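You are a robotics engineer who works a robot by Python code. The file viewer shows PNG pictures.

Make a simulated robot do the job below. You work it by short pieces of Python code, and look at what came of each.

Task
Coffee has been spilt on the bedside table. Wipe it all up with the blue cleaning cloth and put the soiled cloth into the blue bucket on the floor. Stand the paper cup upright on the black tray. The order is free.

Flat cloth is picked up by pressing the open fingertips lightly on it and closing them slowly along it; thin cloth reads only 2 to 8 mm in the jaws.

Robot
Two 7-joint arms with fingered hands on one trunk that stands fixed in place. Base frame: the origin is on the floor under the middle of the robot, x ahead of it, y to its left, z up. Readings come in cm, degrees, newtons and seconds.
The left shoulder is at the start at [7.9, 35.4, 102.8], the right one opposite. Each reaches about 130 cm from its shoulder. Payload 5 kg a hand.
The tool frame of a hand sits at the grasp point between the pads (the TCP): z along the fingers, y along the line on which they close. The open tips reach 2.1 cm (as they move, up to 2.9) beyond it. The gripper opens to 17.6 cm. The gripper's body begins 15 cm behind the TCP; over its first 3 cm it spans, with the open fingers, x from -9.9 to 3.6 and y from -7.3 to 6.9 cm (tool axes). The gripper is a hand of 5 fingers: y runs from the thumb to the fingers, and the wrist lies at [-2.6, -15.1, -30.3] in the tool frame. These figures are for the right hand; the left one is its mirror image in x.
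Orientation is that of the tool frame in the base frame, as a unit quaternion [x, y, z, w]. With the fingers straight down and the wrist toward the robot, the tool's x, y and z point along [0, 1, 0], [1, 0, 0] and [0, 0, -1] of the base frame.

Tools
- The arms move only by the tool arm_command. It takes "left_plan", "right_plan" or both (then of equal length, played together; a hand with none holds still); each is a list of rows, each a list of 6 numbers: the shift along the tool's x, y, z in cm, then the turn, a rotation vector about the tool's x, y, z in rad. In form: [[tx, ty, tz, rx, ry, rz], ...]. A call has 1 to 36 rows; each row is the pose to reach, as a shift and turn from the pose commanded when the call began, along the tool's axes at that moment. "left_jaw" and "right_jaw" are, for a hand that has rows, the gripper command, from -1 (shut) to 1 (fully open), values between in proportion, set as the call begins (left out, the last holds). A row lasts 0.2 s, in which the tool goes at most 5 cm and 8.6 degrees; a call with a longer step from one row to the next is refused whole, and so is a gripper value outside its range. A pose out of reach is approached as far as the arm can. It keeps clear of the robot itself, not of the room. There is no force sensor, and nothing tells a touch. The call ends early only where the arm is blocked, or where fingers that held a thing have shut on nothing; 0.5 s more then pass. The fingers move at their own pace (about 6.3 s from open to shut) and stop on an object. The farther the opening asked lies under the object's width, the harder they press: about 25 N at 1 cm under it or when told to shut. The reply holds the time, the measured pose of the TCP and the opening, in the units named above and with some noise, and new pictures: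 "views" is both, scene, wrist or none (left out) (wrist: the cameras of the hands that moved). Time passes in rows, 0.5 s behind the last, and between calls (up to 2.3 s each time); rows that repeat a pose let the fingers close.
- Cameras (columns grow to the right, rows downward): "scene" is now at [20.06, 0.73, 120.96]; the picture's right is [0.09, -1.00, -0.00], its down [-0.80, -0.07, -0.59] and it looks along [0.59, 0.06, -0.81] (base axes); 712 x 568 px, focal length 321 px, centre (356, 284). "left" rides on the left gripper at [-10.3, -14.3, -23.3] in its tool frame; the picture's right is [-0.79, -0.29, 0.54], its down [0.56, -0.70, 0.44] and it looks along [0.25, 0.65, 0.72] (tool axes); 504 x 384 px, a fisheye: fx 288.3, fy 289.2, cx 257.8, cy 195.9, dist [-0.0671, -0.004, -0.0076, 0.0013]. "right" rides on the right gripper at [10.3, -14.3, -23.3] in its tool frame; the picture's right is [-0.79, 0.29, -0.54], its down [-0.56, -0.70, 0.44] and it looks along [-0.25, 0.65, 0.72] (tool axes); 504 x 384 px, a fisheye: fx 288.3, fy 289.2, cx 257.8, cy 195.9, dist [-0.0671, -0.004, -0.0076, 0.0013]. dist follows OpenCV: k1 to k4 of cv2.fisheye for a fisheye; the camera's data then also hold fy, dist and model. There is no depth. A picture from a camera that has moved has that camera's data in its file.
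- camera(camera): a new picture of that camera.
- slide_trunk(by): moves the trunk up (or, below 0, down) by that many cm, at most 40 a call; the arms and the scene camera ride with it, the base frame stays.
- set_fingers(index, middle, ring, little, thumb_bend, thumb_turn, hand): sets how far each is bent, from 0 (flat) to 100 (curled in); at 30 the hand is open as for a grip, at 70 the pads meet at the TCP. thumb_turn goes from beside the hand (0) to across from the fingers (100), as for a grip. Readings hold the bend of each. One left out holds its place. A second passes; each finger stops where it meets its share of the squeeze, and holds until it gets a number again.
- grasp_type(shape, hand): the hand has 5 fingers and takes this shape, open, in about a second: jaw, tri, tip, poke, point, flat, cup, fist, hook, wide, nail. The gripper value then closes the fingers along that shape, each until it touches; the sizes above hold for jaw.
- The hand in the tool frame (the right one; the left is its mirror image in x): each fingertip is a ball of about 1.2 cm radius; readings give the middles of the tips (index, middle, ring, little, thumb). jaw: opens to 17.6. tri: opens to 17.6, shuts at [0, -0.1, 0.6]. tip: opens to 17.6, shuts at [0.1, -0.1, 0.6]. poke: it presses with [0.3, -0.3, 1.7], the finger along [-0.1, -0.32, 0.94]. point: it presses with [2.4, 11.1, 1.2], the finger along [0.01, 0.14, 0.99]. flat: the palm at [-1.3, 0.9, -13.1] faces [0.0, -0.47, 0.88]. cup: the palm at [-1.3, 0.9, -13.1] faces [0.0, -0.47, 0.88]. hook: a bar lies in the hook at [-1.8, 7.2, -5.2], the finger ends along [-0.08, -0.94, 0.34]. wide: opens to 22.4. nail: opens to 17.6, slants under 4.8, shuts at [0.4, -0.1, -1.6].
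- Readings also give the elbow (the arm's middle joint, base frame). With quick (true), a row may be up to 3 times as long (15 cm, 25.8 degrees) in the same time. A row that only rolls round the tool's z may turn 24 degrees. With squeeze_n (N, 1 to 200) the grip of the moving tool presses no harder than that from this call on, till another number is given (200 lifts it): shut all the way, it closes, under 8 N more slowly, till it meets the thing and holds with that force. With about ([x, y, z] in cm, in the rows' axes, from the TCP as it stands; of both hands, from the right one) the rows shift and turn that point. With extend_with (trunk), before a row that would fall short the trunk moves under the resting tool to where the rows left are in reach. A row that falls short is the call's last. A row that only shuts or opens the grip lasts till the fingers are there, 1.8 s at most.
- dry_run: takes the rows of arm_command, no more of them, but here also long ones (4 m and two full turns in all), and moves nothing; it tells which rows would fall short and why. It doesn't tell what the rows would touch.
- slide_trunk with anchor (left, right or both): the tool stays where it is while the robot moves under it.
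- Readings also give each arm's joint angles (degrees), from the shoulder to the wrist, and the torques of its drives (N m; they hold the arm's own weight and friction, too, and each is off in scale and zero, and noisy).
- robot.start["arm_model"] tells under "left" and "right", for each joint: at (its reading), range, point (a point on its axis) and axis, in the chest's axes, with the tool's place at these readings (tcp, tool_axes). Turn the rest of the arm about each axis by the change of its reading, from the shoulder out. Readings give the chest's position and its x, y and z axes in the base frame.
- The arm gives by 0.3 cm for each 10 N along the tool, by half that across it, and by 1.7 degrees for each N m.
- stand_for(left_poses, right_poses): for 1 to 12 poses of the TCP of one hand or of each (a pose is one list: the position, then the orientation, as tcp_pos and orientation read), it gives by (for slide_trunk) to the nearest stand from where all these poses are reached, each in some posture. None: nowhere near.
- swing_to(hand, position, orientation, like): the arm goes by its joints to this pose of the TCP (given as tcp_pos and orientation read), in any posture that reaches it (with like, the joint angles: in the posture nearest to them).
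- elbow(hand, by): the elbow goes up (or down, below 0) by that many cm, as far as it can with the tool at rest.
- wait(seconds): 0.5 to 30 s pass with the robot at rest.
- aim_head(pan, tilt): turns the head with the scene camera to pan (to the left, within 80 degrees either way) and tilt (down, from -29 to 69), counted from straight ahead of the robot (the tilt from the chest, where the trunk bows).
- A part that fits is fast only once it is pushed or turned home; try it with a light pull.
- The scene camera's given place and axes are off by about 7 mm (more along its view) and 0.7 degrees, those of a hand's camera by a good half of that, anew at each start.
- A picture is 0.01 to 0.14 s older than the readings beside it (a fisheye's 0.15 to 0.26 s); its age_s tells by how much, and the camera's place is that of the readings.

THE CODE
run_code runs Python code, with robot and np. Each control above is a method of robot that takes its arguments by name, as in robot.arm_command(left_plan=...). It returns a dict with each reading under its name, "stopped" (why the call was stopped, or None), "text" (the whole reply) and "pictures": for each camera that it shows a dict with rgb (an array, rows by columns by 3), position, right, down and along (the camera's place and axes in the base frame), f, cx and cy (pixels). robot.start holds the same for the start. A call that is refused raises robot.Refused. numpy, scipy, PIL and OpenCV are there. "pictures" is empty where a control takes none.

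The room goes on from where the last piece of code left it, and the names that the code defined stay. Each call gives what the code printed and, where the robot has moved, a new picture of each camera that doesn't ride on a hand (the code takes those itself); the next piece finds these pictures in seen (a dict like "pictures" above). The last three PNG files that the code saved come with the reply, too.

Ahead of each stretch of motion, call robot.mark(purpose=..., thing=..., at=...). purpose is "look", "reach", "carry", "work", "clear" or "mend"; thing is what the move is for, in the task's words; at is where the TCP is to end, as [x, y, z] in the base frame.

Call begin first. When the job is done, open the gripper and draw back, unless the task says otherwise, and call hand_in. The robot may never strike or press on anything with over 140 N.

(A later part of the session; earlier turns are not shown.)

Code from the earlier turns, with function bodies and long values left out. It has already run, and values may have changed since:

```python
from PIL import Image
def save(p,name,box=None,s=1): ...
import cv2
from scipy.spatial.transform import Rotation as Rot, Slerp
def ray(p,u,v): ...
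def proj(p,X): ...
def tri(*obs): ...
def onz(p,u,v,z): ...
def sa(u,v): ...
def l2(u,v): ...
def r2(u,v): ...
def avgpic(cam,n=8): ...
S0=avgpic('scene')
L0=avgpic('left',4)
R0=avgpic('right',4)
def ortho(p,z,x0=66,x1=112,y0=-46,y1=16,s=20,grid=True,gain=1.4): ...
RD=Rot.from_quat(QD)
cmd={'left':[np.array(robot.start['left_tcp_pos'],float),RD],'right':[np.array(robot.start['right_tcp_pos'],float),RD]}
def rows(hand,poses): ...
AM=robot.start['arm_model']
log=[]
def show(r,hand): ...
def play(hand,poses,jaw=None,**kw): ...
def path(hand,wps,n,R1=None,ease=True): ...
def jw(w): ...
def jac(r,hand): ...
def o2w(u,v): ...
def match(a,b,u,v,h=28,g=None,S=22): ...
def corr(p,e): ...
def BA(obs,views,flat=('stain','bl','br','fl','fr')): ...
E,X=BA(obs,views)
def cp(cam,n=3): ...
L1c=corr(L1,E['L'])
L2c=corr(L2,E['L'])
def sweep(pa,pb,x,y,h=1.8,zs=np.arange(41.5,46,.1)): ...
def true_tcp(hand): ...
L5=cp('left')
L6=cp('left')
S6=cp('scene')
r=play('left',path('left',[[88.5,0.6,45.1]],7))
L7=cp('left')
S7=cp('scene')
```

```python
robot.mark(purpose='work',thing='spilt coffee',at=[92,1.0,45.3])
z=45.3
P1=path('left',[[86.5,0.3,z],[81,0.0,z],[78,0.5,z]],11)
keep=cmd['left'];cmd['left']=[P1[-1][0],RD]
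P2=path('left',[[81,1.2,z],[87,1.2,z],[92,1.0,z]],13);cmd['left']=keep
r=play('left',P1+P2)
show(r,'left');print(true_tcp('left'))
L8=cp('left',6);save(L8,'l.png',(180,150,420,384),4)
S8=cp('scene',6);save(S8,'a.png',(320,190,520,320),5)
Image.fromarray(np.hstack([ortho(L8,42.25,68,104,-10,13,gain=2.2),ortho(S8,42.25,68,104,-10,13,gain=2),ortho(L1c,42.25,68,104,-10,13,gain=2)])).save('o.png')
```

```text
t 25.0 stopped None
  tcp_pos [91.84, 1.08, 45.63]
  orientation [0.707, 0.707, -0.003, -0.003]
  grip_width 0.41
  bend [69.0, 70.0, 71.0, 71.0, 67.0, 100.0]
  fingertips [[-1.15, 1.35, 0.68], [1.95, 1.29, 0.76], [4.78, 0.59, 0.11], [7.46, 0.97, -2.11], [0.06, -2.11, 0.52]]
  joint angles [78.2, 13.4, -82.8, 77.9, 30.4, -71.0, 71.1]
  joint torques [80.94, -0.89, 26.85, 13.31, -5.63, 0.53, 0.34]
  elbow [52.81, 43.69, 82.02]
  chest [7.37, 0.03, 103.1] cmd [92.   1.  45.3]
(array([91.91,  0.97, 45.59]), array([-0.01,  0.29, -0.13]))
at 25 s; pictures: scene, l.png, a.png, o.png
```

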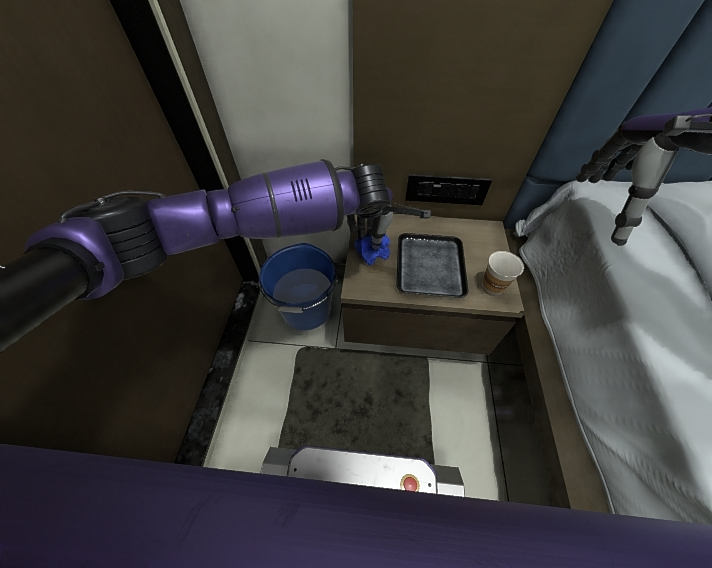

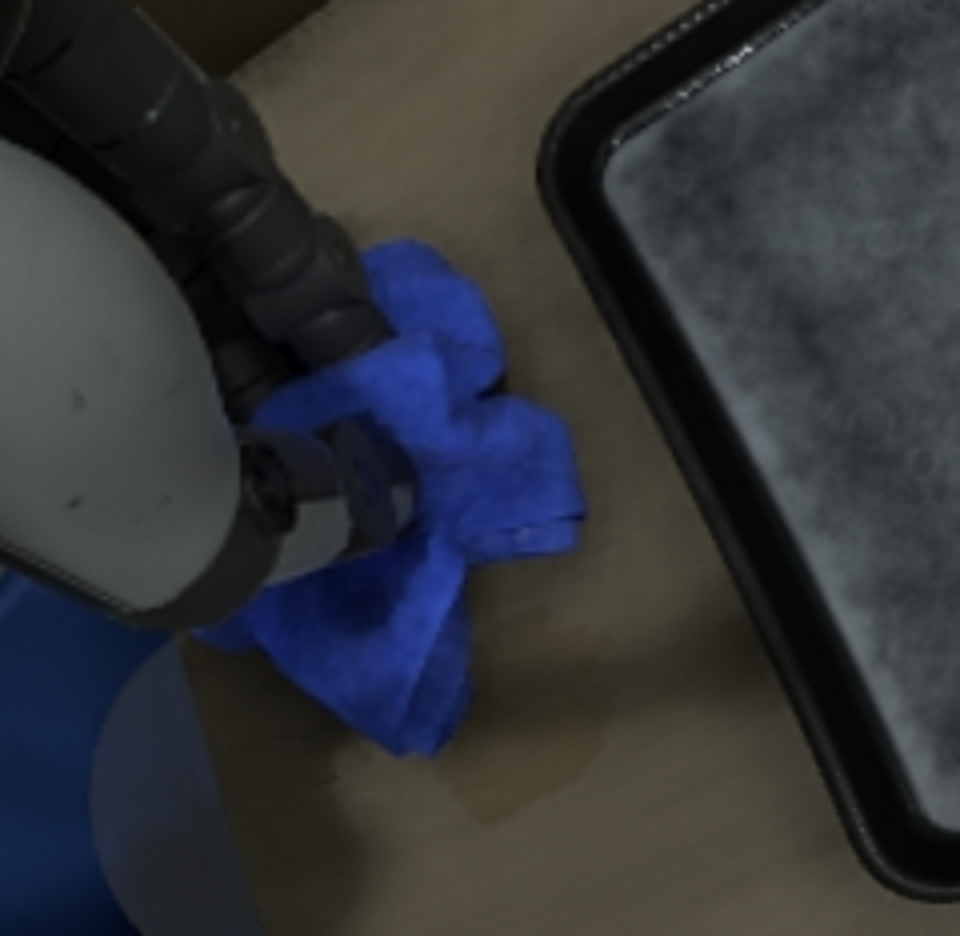

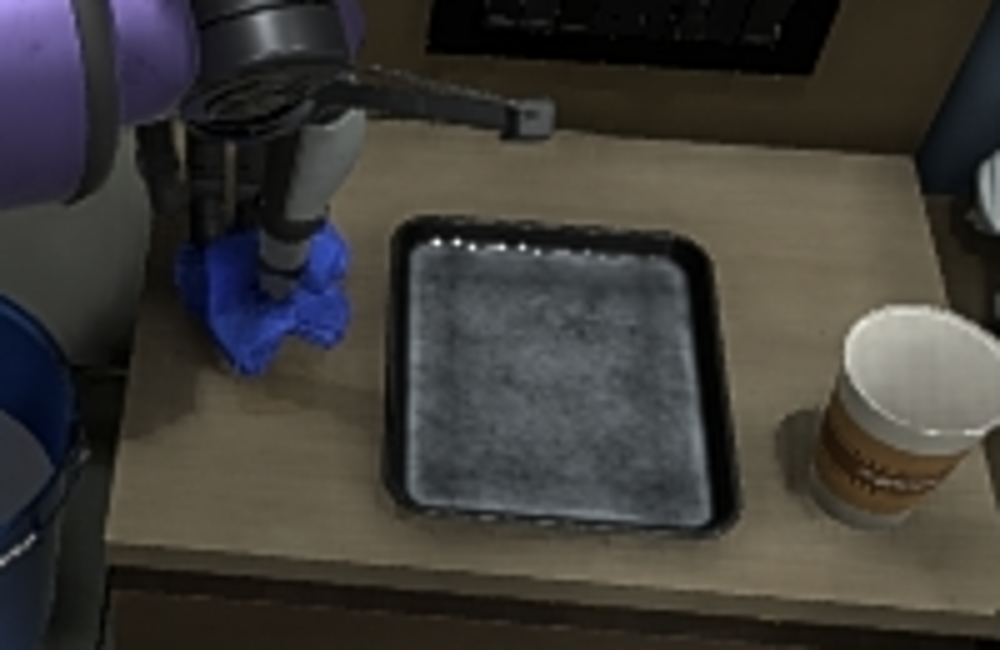

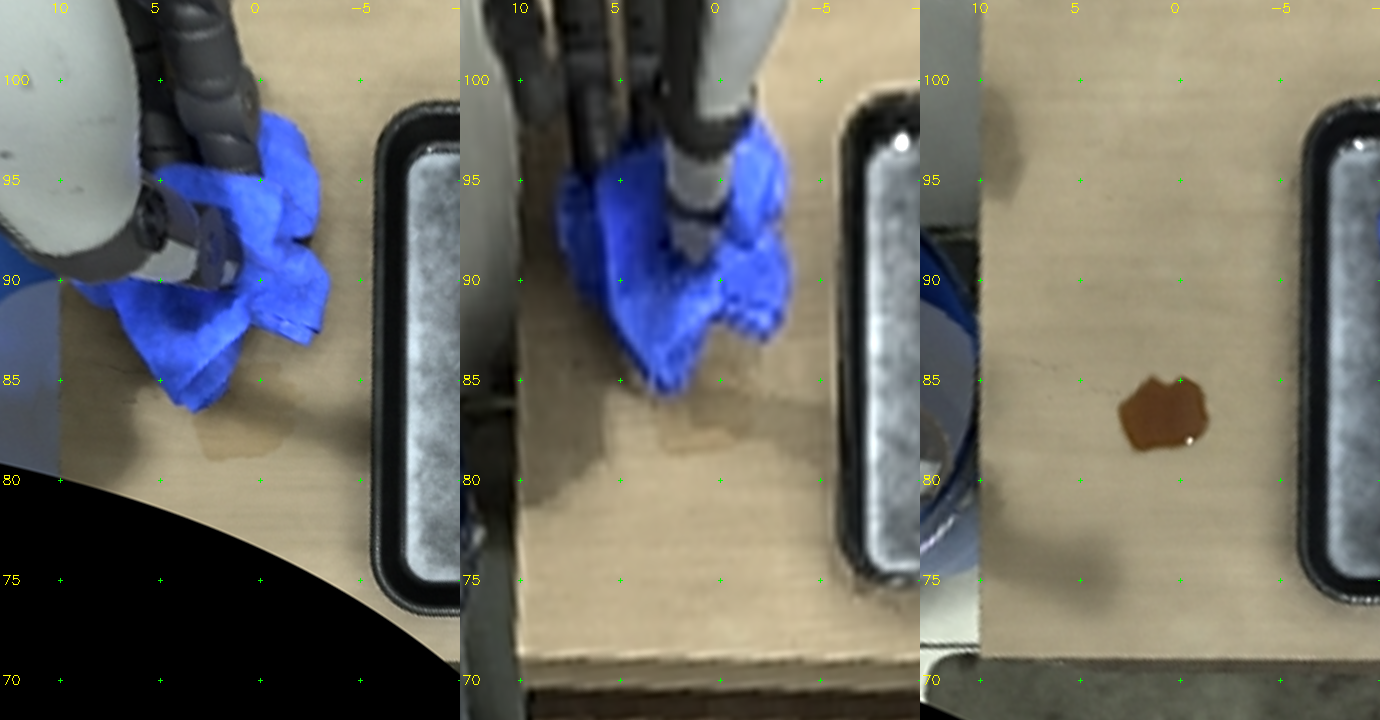

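```python
def chain(hand,segs):
    keep=cmd[hand];out=[]
    for wps,n in segs:
        P=path(hand,wps,n);out+=P;cmd[hand]=[P[-1][0],P[-1][1]]
    cmd[hand]=keep;return out
z=45.2
robot.mark(purpose='work',thing='spilt coffee',at=[94.5,0.5,z])
r=play('left',chain('left',[([[87,-0.7,z],[82,-0.9,z],[78.5,-0.2,z]],10),([[82,1.2,z],[88,1.2,z]],7),([[83,0.3,z],[78.5,-0.2,z]],7),([[83,-0.5,z],[88,-0.2,z],[94.5,0.5,z]],12)]))
show(r,'left');print(true_tcp('left'))
L9=cp('left',8);save(L9,'l.png',(180,150,420,384),4)
S9=cp('scene',8)
Image.fromarray(np.hstack([ortho(L9,42.25,68,104,-10,13,gain=2.2),ortho(S9,42.25,68,104,-10,13,gain=2),ortho(L1c,42.25,68,104,-10,13,gain=2)])).save('o.png')
def chroma(p):
    a=cv2.GaussianBlur(ortho(p,42.25,68,104,-10,13,grid=False,gain=1.8).astype(np.float32),(0,0),3)+1
    c=np.log(a[...,0]/a[...,2]);c-=np.median(c[250:500,300:340])
    return np.clip(128+c*700,0,255).astype(np.uint8)
Image.fromarray(np.hstack([chroma(L8),chroma(L9),chroma(S9)])).save('c.png')
```

```text
t 32.7 stopped None
  tcp_pos [94.52, 0.66, 45.7]
  orientation [0.707, 0.707, -0.003, -0.003]
  grip_width 0.32
  bend [69.0, 70.0, 71.0, 71.0, 67.0, 100.0]
  fingertips [[-1.15, 1.35, 0.68], [1.87, 1.27, 0.76], [4.82, 0.48, 0.08], [7.36, 0.87, -2.02], [-0.01, -2.18, 0.71]]
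  joint angles [79.3, 11.4, -82.9, 72.7, 32.0, -68.6, 69.1]
  joint torques [80.78, -0.98, 26.92, 13.11, -5.93, 0.22, -0.06]
  elbow [53.6, 41.55, 82.48]
  chest [7.38, 0.04, 103.1] cmd [94.5  0.5 45.2]
(array([94.37,  0.57, 45.65]), array([-0.12,  0.38, -0.13]))
at 33 s; pictures: scene, l.png, o.png, c.png
```

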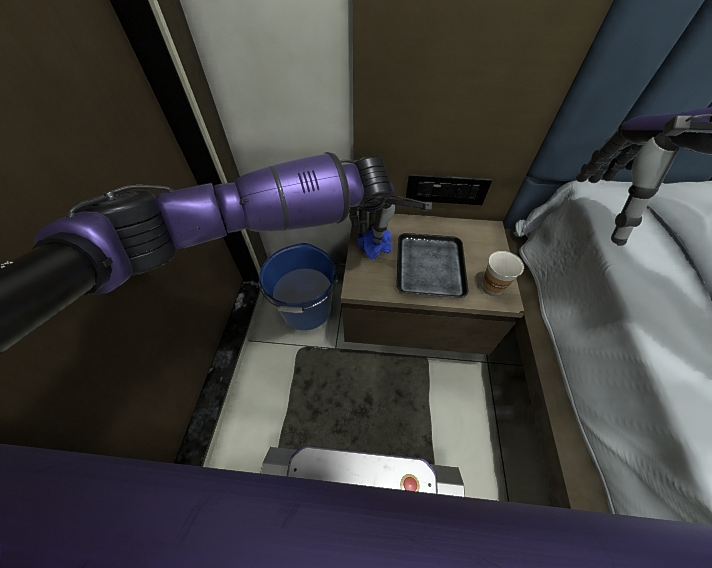

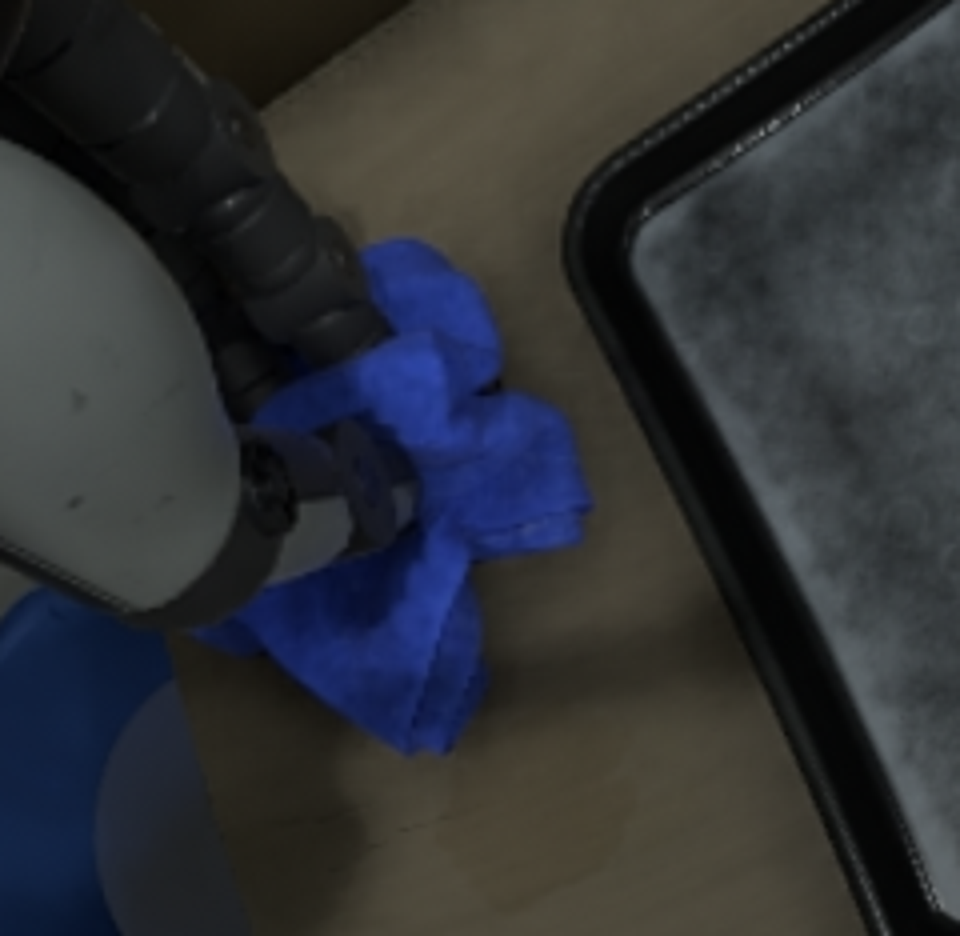

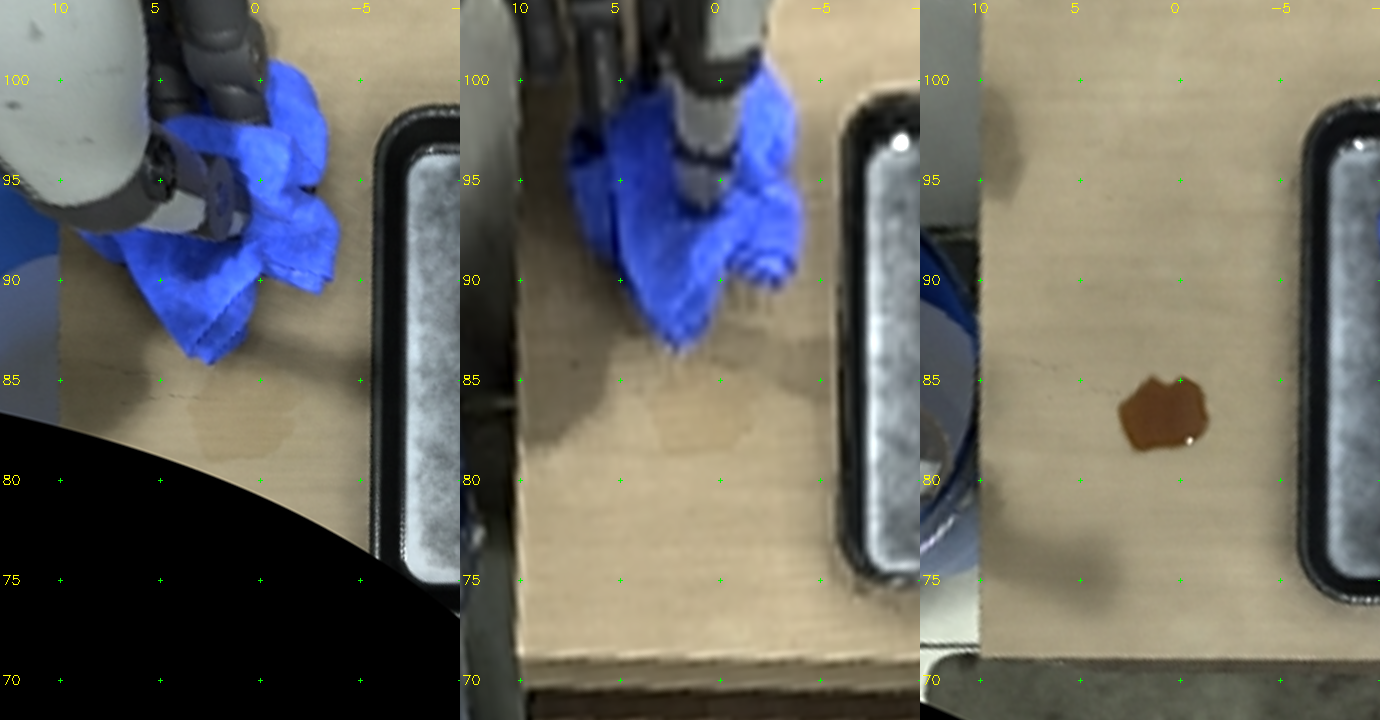

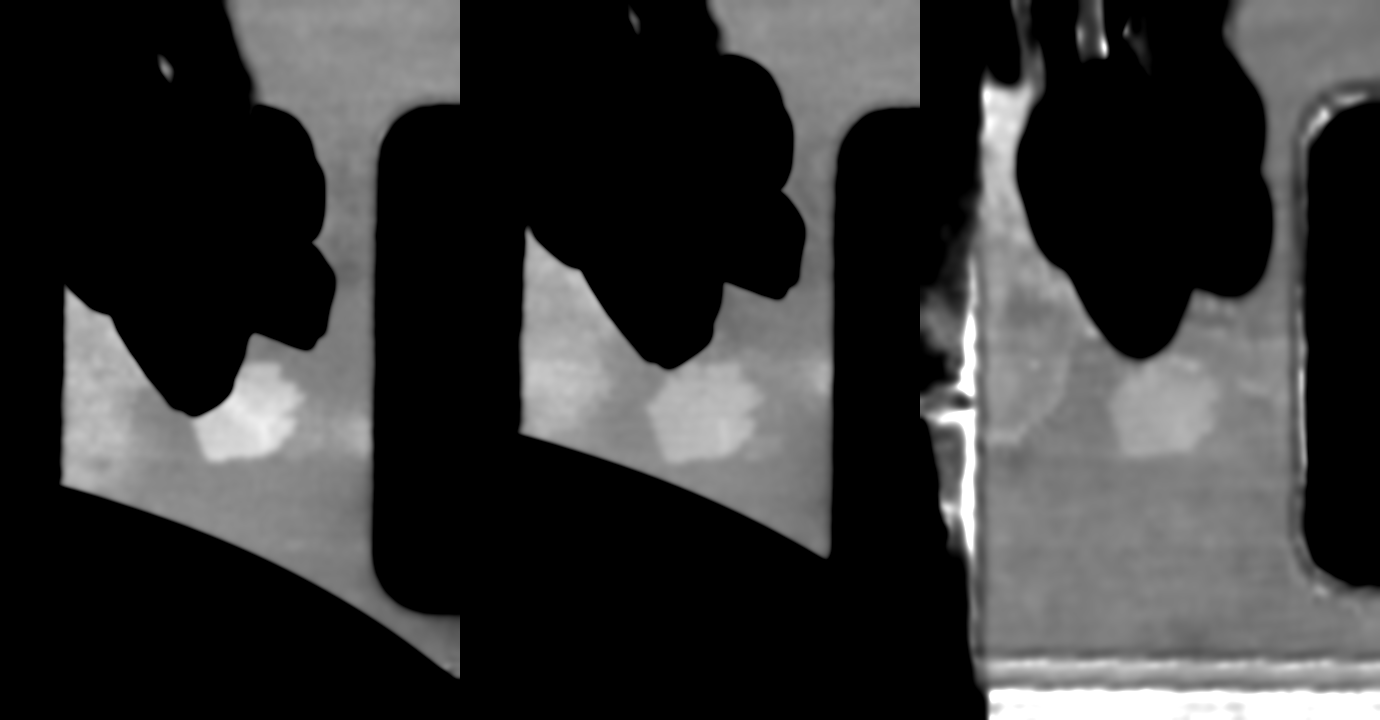

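```python
def film(p):
    a=ortho(p,42.25,68,104,-10,13,grid=False,gain=1.8).astype(np.float32)+1
    c=np.log(a[...,0]/a[...,2])
    return round(float(np.mean(c[420:445,225:270])-np.mean(c[470:485,210:290])),4)
print(film(L8),film(L9),film(S8),film(S9))
z=45.25
robot.mark(purpose='work',thing='spilt coffee',at=[94,0.8,z])
r=play('left',chain('left',[([[87,1.0,z],[79.5,1.2,z]],7),([[87,0.8,z]],4),([[79.5,0.2,z]],4),([[87,-0.4,z]],4),([[79.5,-0.6,z]],4),([[87,0.0,z]],4),([[79.5,0.6,z]],4),([[87,1.2,z]],4)]))
print(r['left_grip_width'],r['stopped'])
if not r['stopped'] and r['left_grip_width']>0.15:
    r=play('left',chain('left',[([[79.5,1.4,z]],4),([[87,0.8,z]],4),([[79.5,0.2,z]],4),([[87,-0.4,z]],4),([[79.5,0,z]],4),([[94,0.8,z]],9)]))
show(r,'left');print(true_tcp('left'))
L10=cp('left',8);save(L10,'l.png',(180,150,420,384),4)
S10=cp('scene',8)
print(film(L10),film(S10))
Image.fromarray(np.hstack([ortho(L10,42.25,68,104,-10,13,gain=2.2),ortho(S10,42.25,68,104,-10,13,gain=2)])).save('o.png')
Image.fromarray(np.hstack([chroma(L9),chroma(L10),chroma(S10)])).save('c.png')
```

```text
0.1186 0.0934 0.1009 0.0633
0.27 None
t 46.5 stopped None
  tcp_pos [93.98, 0.93, 45.71]
  orientation [0.708, 0.707, -0.003, -0.004]
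  grip_width 0.27
  bend [69.0, 70.0, 71.0, 71.0, 67.0, 100.0]
  fingertips [[-0.99, 1.28, 0.74], [1.87, 1.27, 0.76], [4.82, 0.48, 0.08], [7.36, 0.87, -2.02], [-0.03, -2.15, 0.59]]
  joint angles [79.2, 11.9, -83.1, 73.8, 32.0, -69.0, 69.5]
  joint torques [82.36, -1.62, 26.53, 15.24, -5.72, 0.66, 0.08]
  elbow [53.59, 42.48, 82.77]
  chest [7.39, 0.04, 103.1] cmd [94.    0.8  45.25]
(array([93.9 ,  0.72, 45.57]), array([ 0.04,  0.59, -0.32]))
0.0179 0.0154
at 47 s; pictures: scene, l.png, o.png, c.png
```

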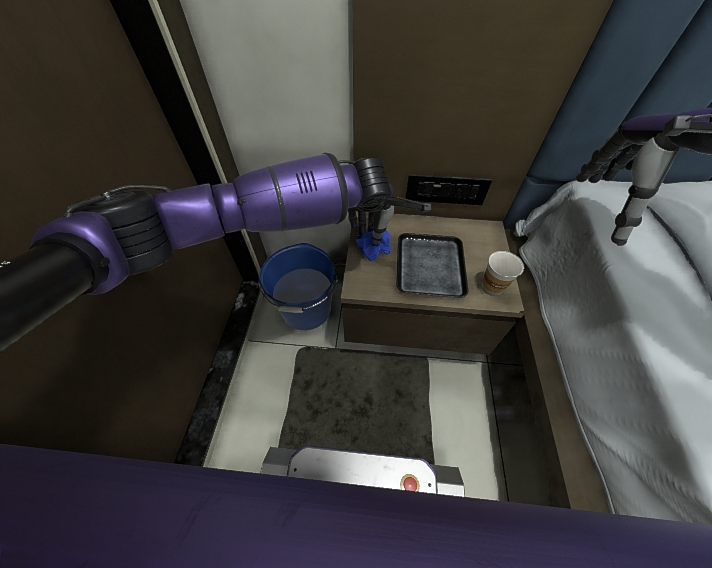

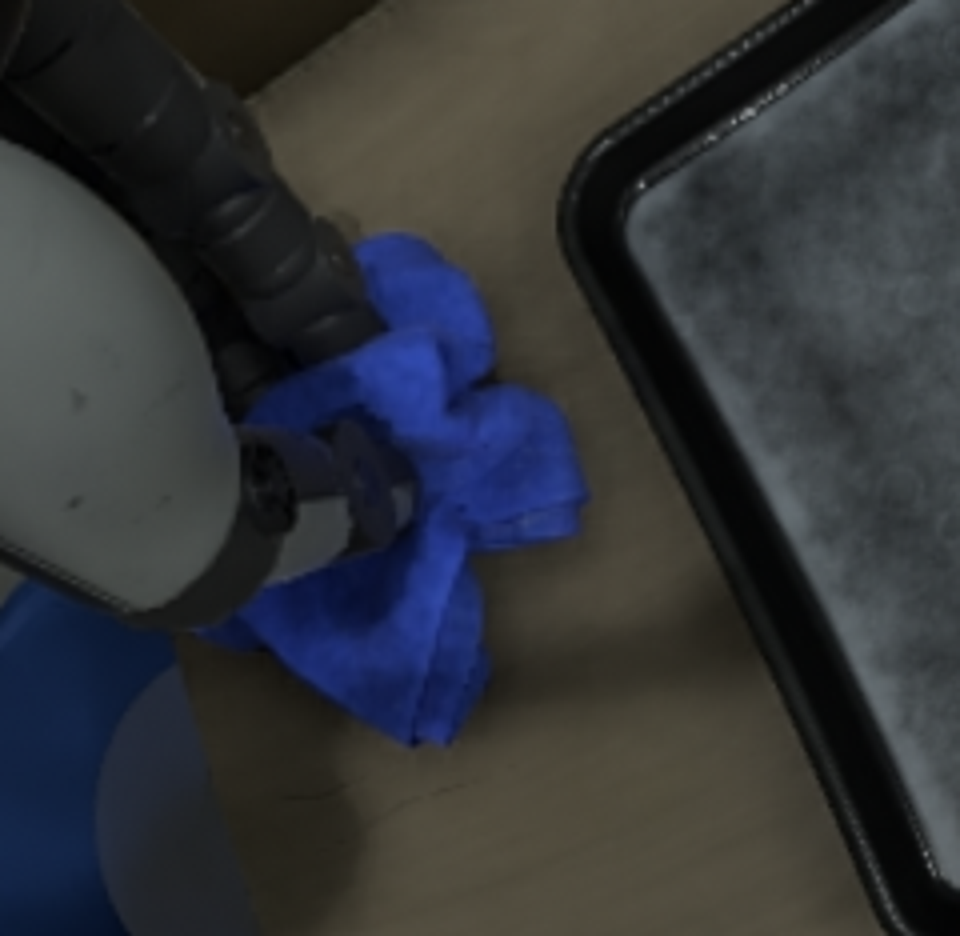

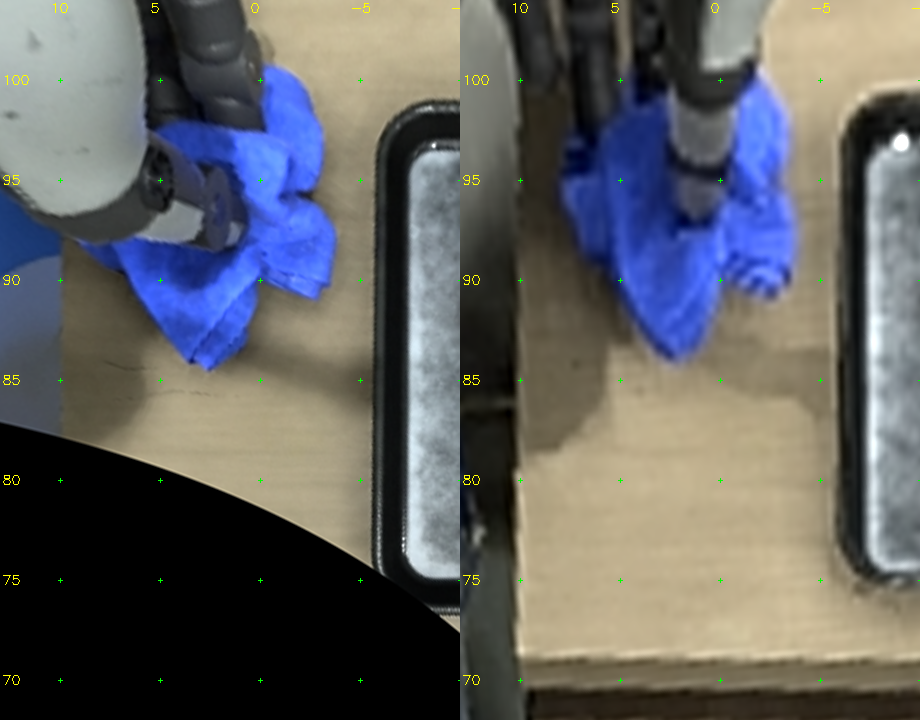

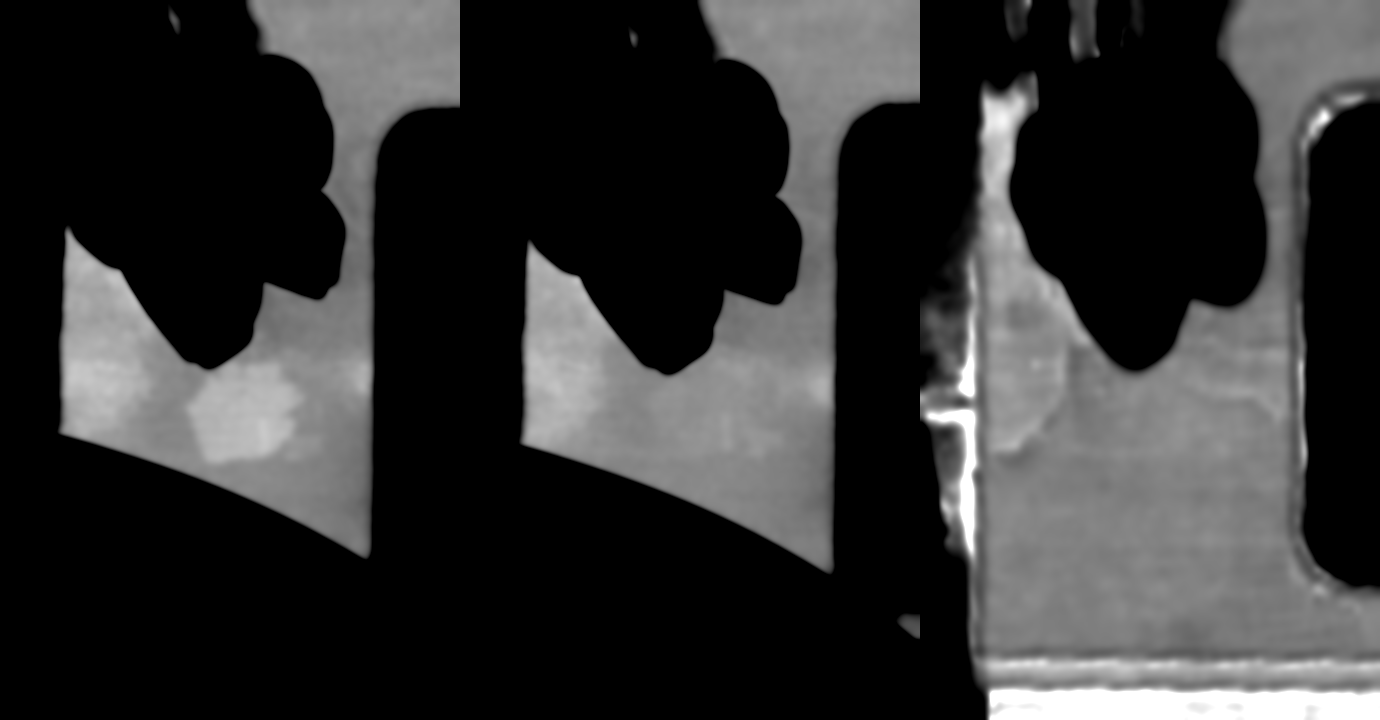

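```python
L10=cp('left',24);S10=cp('scene',24)
def enh(p,k=2000):
    a=cv2.GaussianBlur(ortho(p,42.25,76,92,-6,9,25,grid=False,gain=2.0).astype(np.float32),(0,0),3)+1
    c=np.log(a[...,0]/a[...,2]);c-=np.median(c[200:300,130:330])
    l=np.log(a.sum(2));l-=np.median(l[200:300,130:330])
    return np.vstack([np.clip(128+c*k,0,255),np.clip(128+l*900,0,255)]).astype(np.uint8)
Image.fromarray(np.hstack([enh(L1c),enh(L10),enh(corr(S0,E['S'])),enh(S10)])).save('c.png')
```

```text
at 47 s; pictures: c.png
```

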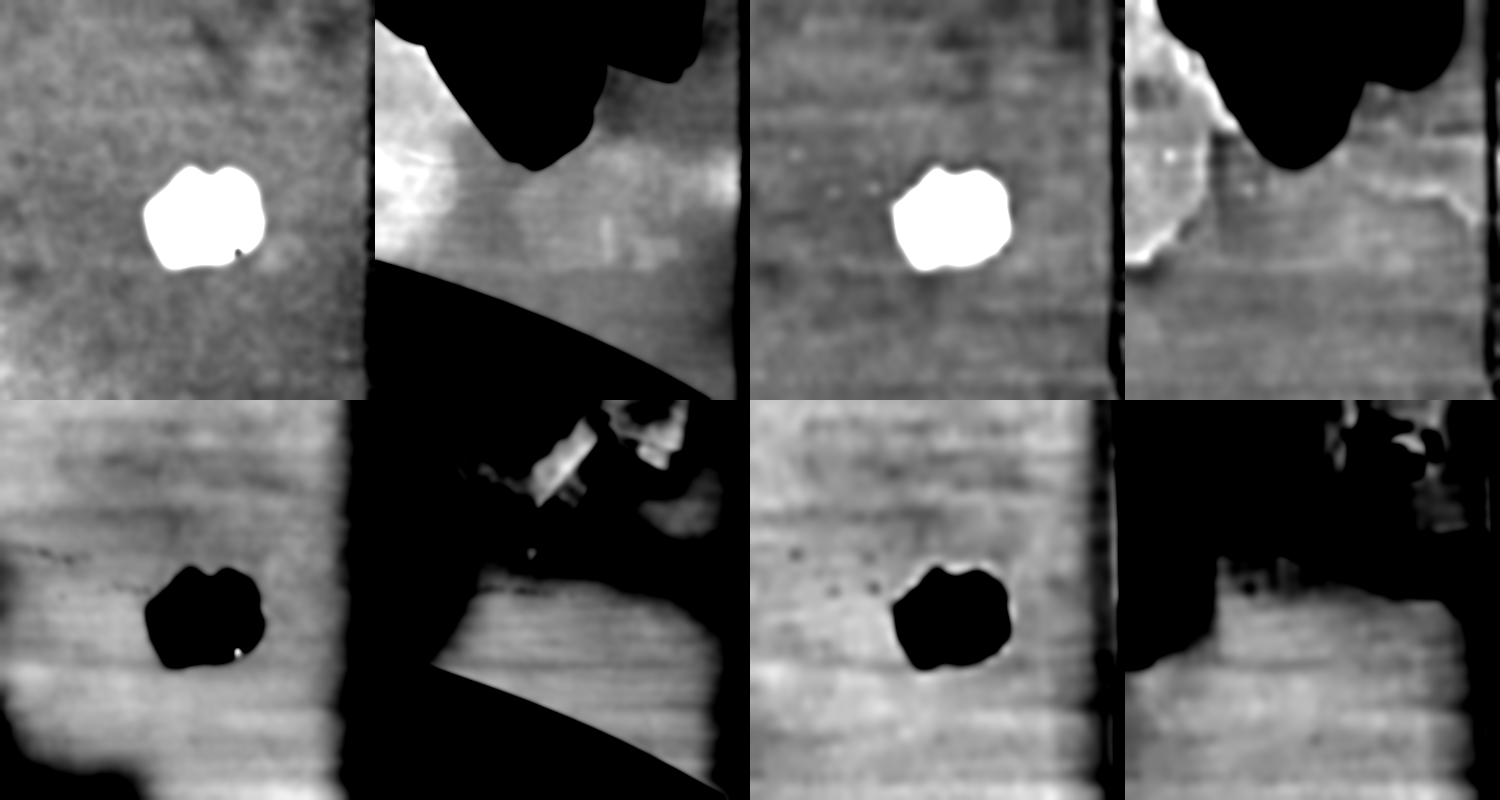

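```python
S0c=corr(S0,E['S']);L0c=corr(L0,E['L']);R0c=corr(R0,E['R'])
ims=[ortho(p,0,55,125,0,80,8,gain=2.5) for p in (S10,L0c)]
ims2=[ortho(p,0,55,125,0,80,8,gain=2.5) for p in (L1c,L2c)]
Image.fromarray(np.vstack([np.hstack(ims),np.hstack(ims2)])).save('o.png')
ims=[ortho(p,27.5,68,112,8,50,11,gain=2) for p in (S10,L0c,L1c)]
Image.fromarray(np.hstack(ims)).save('b.png')
q=dict(S10);q['rgb']=255*(S10['rgb']/255)**.55;save(q,'a.png',(0,0,400,480),2.2)
```

```text
at 47 s; pictures: o.png, b.png, a.png
```

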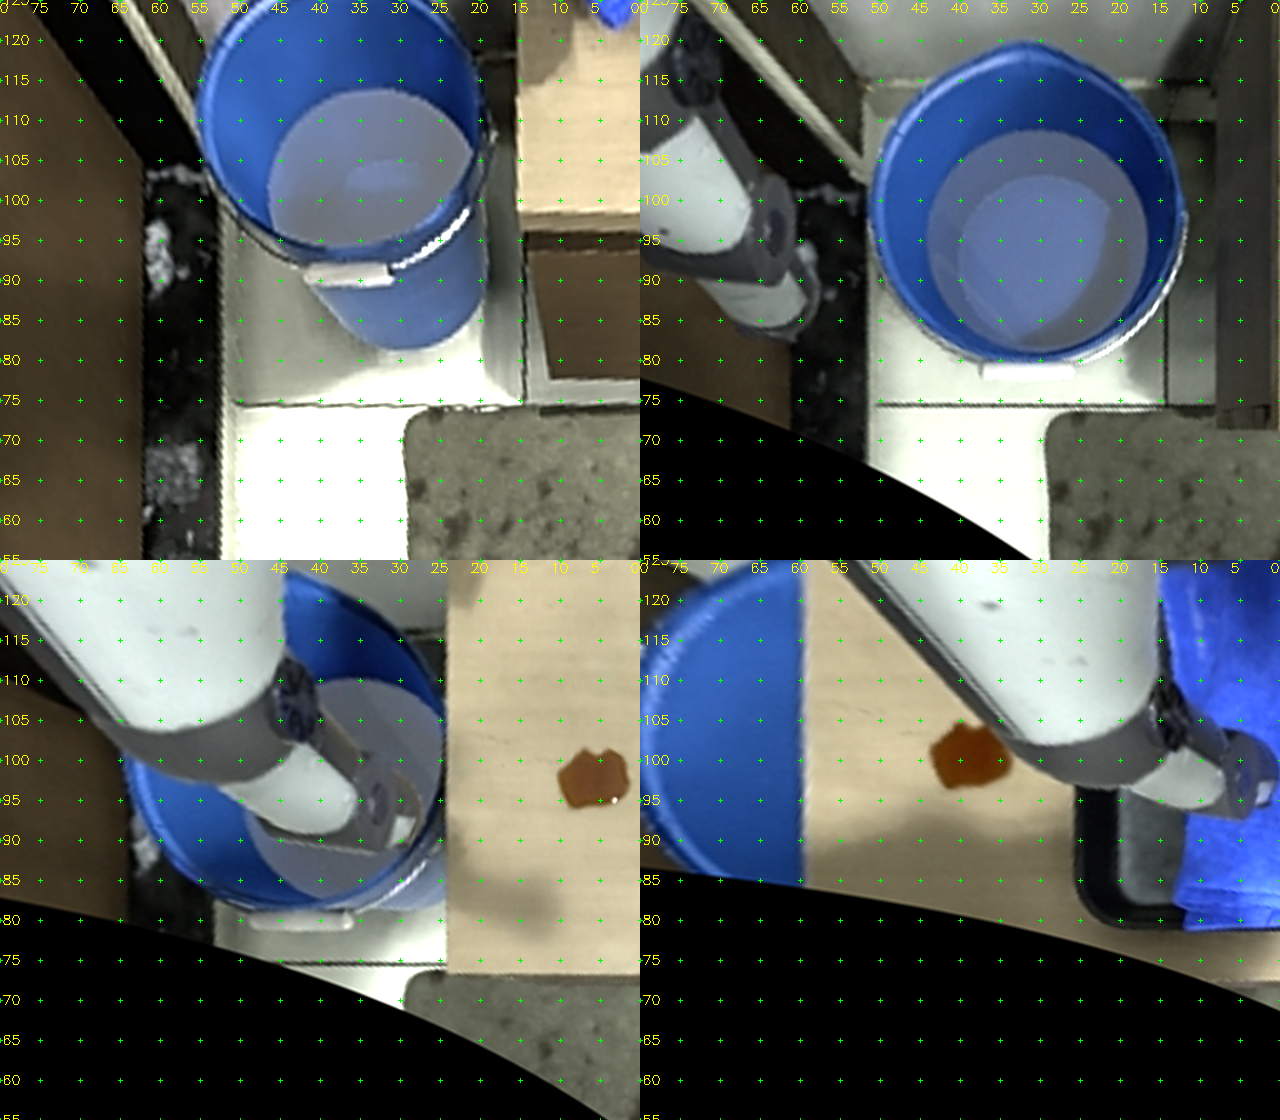

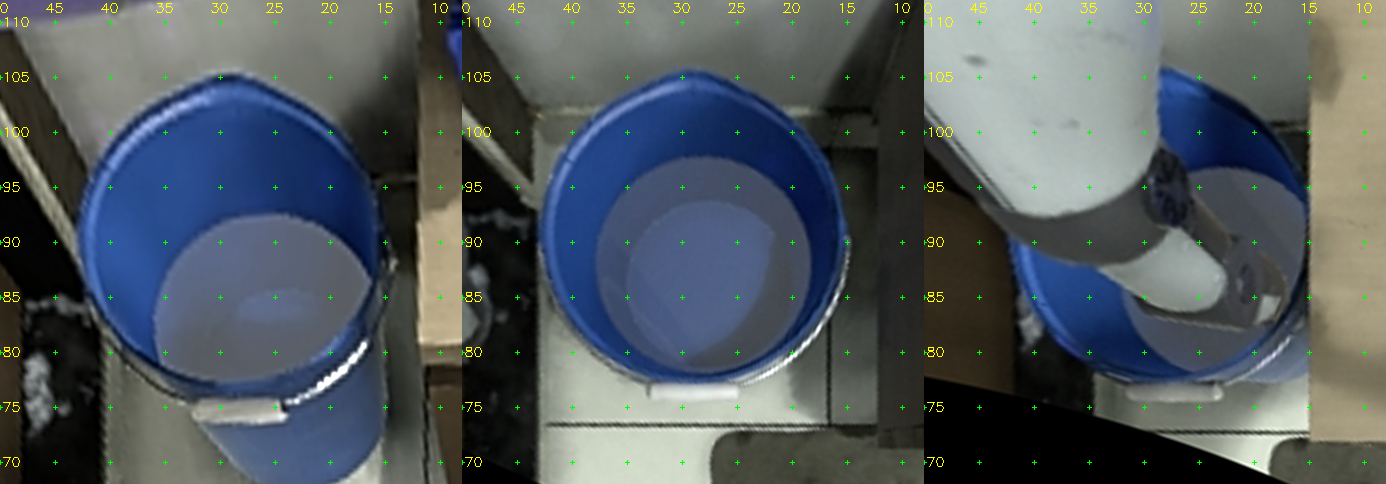

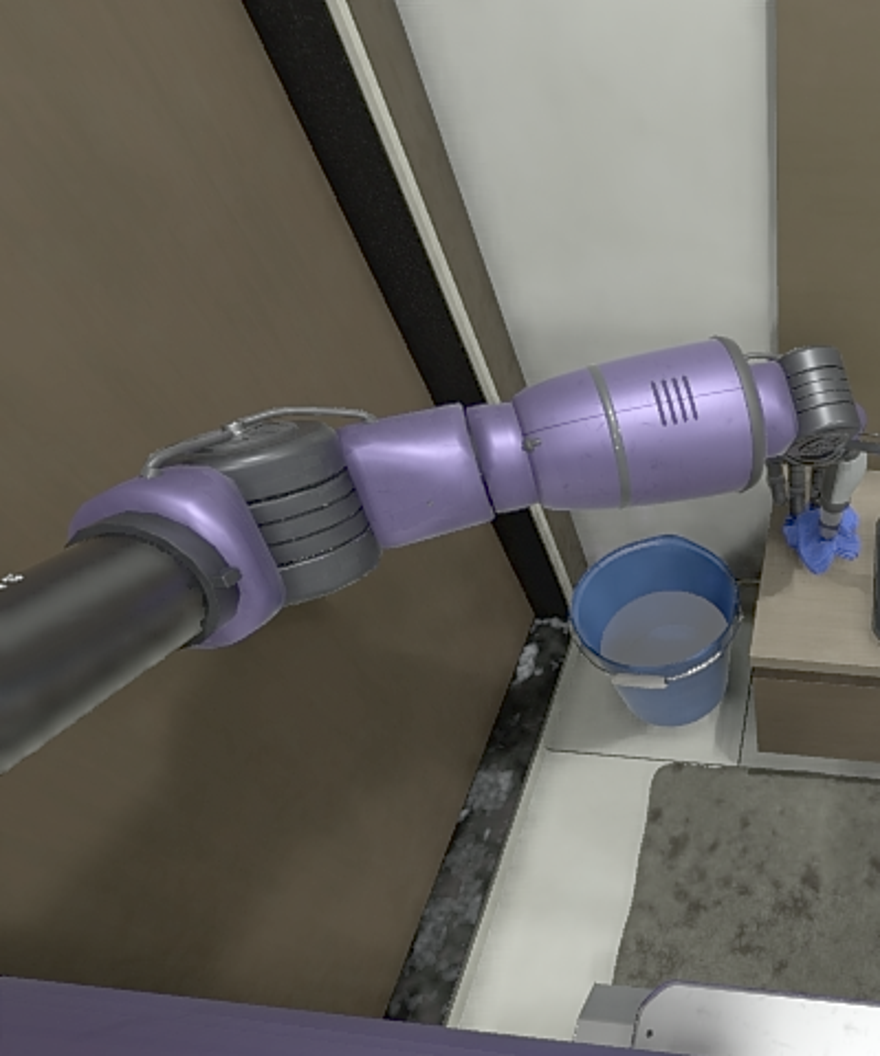

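```python
def fk(q,hand,r):
    m=AM[hand];dq=np.radians(np.array(q)-np.array(m['at']))
    pts=np.array(m['point']+[m['tcp']],float);ax=np.array(m['axis'],float);T=np.array(m['tool_axes'],float)
    for i in range(7):
        R=Rot.from_rotvec(ax[i]*dq[i])
        pts[i+1:]=R.apply(pts[i+1:]-pts[i])+pts[i];T=R.apply(T)
        if i<6: ax[i+1:]=R.apply(ax[i+1:])
    C=Rot.from_euler('y',np.arcsin(.2618)).as_matrix().T
    return pts@C+np.array(r['chest position']),ax@C,Rot.from_matrix((T@C).T)
def ik(q,hand,P,R,r,it=20):
    q=np.array(q,float)
    for _ in range(it):
        pts,ax,T=fk(q,hand,r)
        J=np.vstack([np.array([np.cross(ax[i],pts[7]-pts[i]) for i in range(7)]).T/100,ax.T])
        e=np.r_[(np.array(P)-pts[7])/100,(R*T.inv()).as_rotvec()]
        q+=np.degrees(np.linalg.pinv(J)@e)*.6
    return q
rr=log[-1];qn=np.array(rr['left_joint angles'])
print(fk(qn,'left',rr)[0][[3,7]].round(1),rr['left_elbow'])
# does least-motion IK explain the way so far?
q=np.array(robot.start['left_joint angles'])
for t in np.linspace(0,1,10): q=ik(q,'left',(1-t)*np.array([85.5,32.7,70.8])+t*np.array([83.5,6,61]),RD,rr)
print(q.round(1),log[0]['left_joint angles'])
q=qn.copy()
for P in [[90,1,46],[87,1,50],[87,1,54],[88,10,54],[89,20,52],[89.5,27,46],[90,28,38]]:
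    q=ik(q,'left',P,RD,rr);print(P,q.round(0),fk(q,'left',rr)[0][3].round(1))
qa=ik(qn,'left',[87,1,54],RD,rr)
for goal in ([89,28,50],[89,28,46],[89,28,40]):
    qb=ik(robot.start['left_joint angles'],'left',goal,RD,rr,40);print('goal',goal,qb.round(1))
    for t in np.linspace(0,1,7):
        pts,_,T=fk((1-t)*qa+t*qb,'left',rr);print('  ',pts[7].round(1),pts[3].round(1),np.degrees((T*RD.inv()).as_rotvec()).round(0))
```

```text
[[52.9 42.2 82.1]
 [92.4  0.9 45.8]] [53.59, 42.48, 82.77]
[ 47.1  -6.9 -25.7 100.2  -8.2 -99.3  24.1] [60.5, 12.8, -48.7, 102.8, 15.5, -99.0, 50.7]
[90, 1, 46] [ 79.  14. -84.  79.  30. -71.  72.] [52.5 43.7 81.6]
[87, 1, 50] [ 80.  16. -83.  86.  31. -77.  74.] [52.6 45.6 82.8]
[87, 1, 54] [ 82.  16. -81.  89.  33. -79.  73.] [53.3 45.9 84.6]
[88, 10, 54] [ 82.  25. -81.  93.  35. -76.  70.] [51.1 53.4 85.2]
[89, 20, 52] [ 80.  34. -80.  95.  36. -70.  66.] [47.6 60.5 85.4]
[89.5, 27, 46] [ 76.  39. -81.  92.  35. -62.  64.] [44.5 64.  84. ]
[90, 28, 38] [ 72.  37. -82.  85.  31. -55.  64.] [43.8 62.4 80.7]
goal [89, 28, 50] [ 41.    5.3 -10.9  95.6   3.2 -84.4  11.4]
   [87.  1. 54.] [53.3 45.9 84.6] [ 0. -0. -0.]
   [87.3 -1.7 57. ] [51.4 44.6 79.8] [-3. -1. -5.]
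   [88.6 -1.3 59.3] [48.9 43.3 75.3] [-5. -3. -8.]
   [90.2  2.2 60.2] [45.9 42.2 70.9] [-5. -4. -8.]
   [91.5  8.6 59.1] [42.3 41.2 66.8] [-5. -5. -6.]
   [91.5 17.4 55.6] [38.1 40.3 63.1] [-3. -3. -4.]
   [89. 28. 50.] [33.4 39.4 59.9] [0. 0. 0.]
goal [89, 28, 46] [ 39.1   5.3 -11.   93.2   2.7 -80.1  11.4]
   [87.  1. 54.] [53.3 45.9 84.6] [ 0. -0. -0.]
   [87.4 -1.8 56.4] [51.3 44.5 79.6] [-3. -1. -5.]
   [88.8 -1.5 58.2] [48.6 43.3 74.8] [-5. -3. -8.]
   [90.5  2.  58.4] [45.3 42.2 70.3] [-6. -4. -8.]
   [91.9  8.4 56.6] [41.4 41.1 66.1] [-6. -5. -6.]
   [91.7 17.3 52.4] [37.  40.2 62.3] [-3. -3. -4.]
   [89. 28. 46.] [31.9 39.3 59. ] [-0. -0.  0.]
goal [89, 28, 40] [ 36.8   5.  -11.2  88.8   2.  -73.5  11.5]
   [87.  1. 54.] [53.3 45.9 84.6] [ 0. -0. -0.]
   [87.7 -1.9 55.7] [51.1 44.5 79.3] [-4. -1. -5.]
   [89.4 -1.6 56.7] [48.2 43.2 74.2] [-6. -3. -7.]
   [91.3  1.8 55.9] [44.7 42.1 69.5] [-7. -4. -8.]
   [92.6  8.2 52.9] [40.5 41.  65.2] [-6. -5. -6.]
   [92.3 17.2 47.5] [35.6 40.  61.3] [-4. -3. -3.]
   [89. 28. 40.] [30.1 39.1 58.1] [-0. -0.  0.]
at 47 s; pictures: none, as the robot has not moved
```

```python
z=45.25
robot.mark(purpose='work',thing='spilt coffee',at=[87,0.8,z])
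r=play('left',chain('left',[([[87,-0.2,z],[79.5,-0.7,z]],7),([[87,-0.7,z]],4),([[79.5,-0.3,z]],4),([[87,0.3,z]],4),([[79.5,1.0,z]],4),([[87,0.3,z]],4),([[79.5,-0.5,z]],4),([[87,0.8,z]],4)]))
print(r['left_grip_width'],r['stopped'])
if not r['stopped'] and r['left_grip_width']>0.12:
    robot.mark(purpose='carry',thing='soiled cloth',at=[90,28.3,34])
    r=play('left',path('left',[[87.3,0.9,48],[88.5,2,55]],6))
show(r,'left')
L11=cp('left',20);save(L11,'l.png',(180,150,420,384),4)
S11=cp('scene',20)
print(film(L11),film(S11))
Image.fromarray(np.hstack([ortho(L11,42.25,68,104,-10,13,gain=2.2),ortho(S11,42.25,68,104,-10,13,gain=2)])).save('o.png')
Image.fromarray(np.hstack([enh(L6),enh(L11),enh(S0c),enh(S11)])).save('c.png')
```

```text
0.27 None
t 55.8 stopped None
  tcp_pos [88.39, 2.01, 55.02]
  orientation [0.707, 0.707, -0.001, -0.001]
  grip_width 0.27
  bend [69.0, 70.0, 71.0, 71.0, 67.0, 100.0]
  fingertips [[-0.99, 1.28, 0.74], [1.87, 1.27, 0.76], [4.82, 0.48, 0.08], [7.42, 0.78, -2.14], [-0.03, -2.15, 0.59]]
  joint angles [82.4, 17.6, -80.9, 90.2, 34.0, -80.0, 73.0]
  joint torques [83.4, -0.55, 33.08, 16.0, -6.86, 0.3, 0.19]
  elbow [53.42, 46.94, 86.03]
  chest [7.41, 0.03, 103.15] cmd [88.5  2.  55. ]
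0.0058 0.0105
at 56 s; pictures: scene, l.png, o.png, c.png
```

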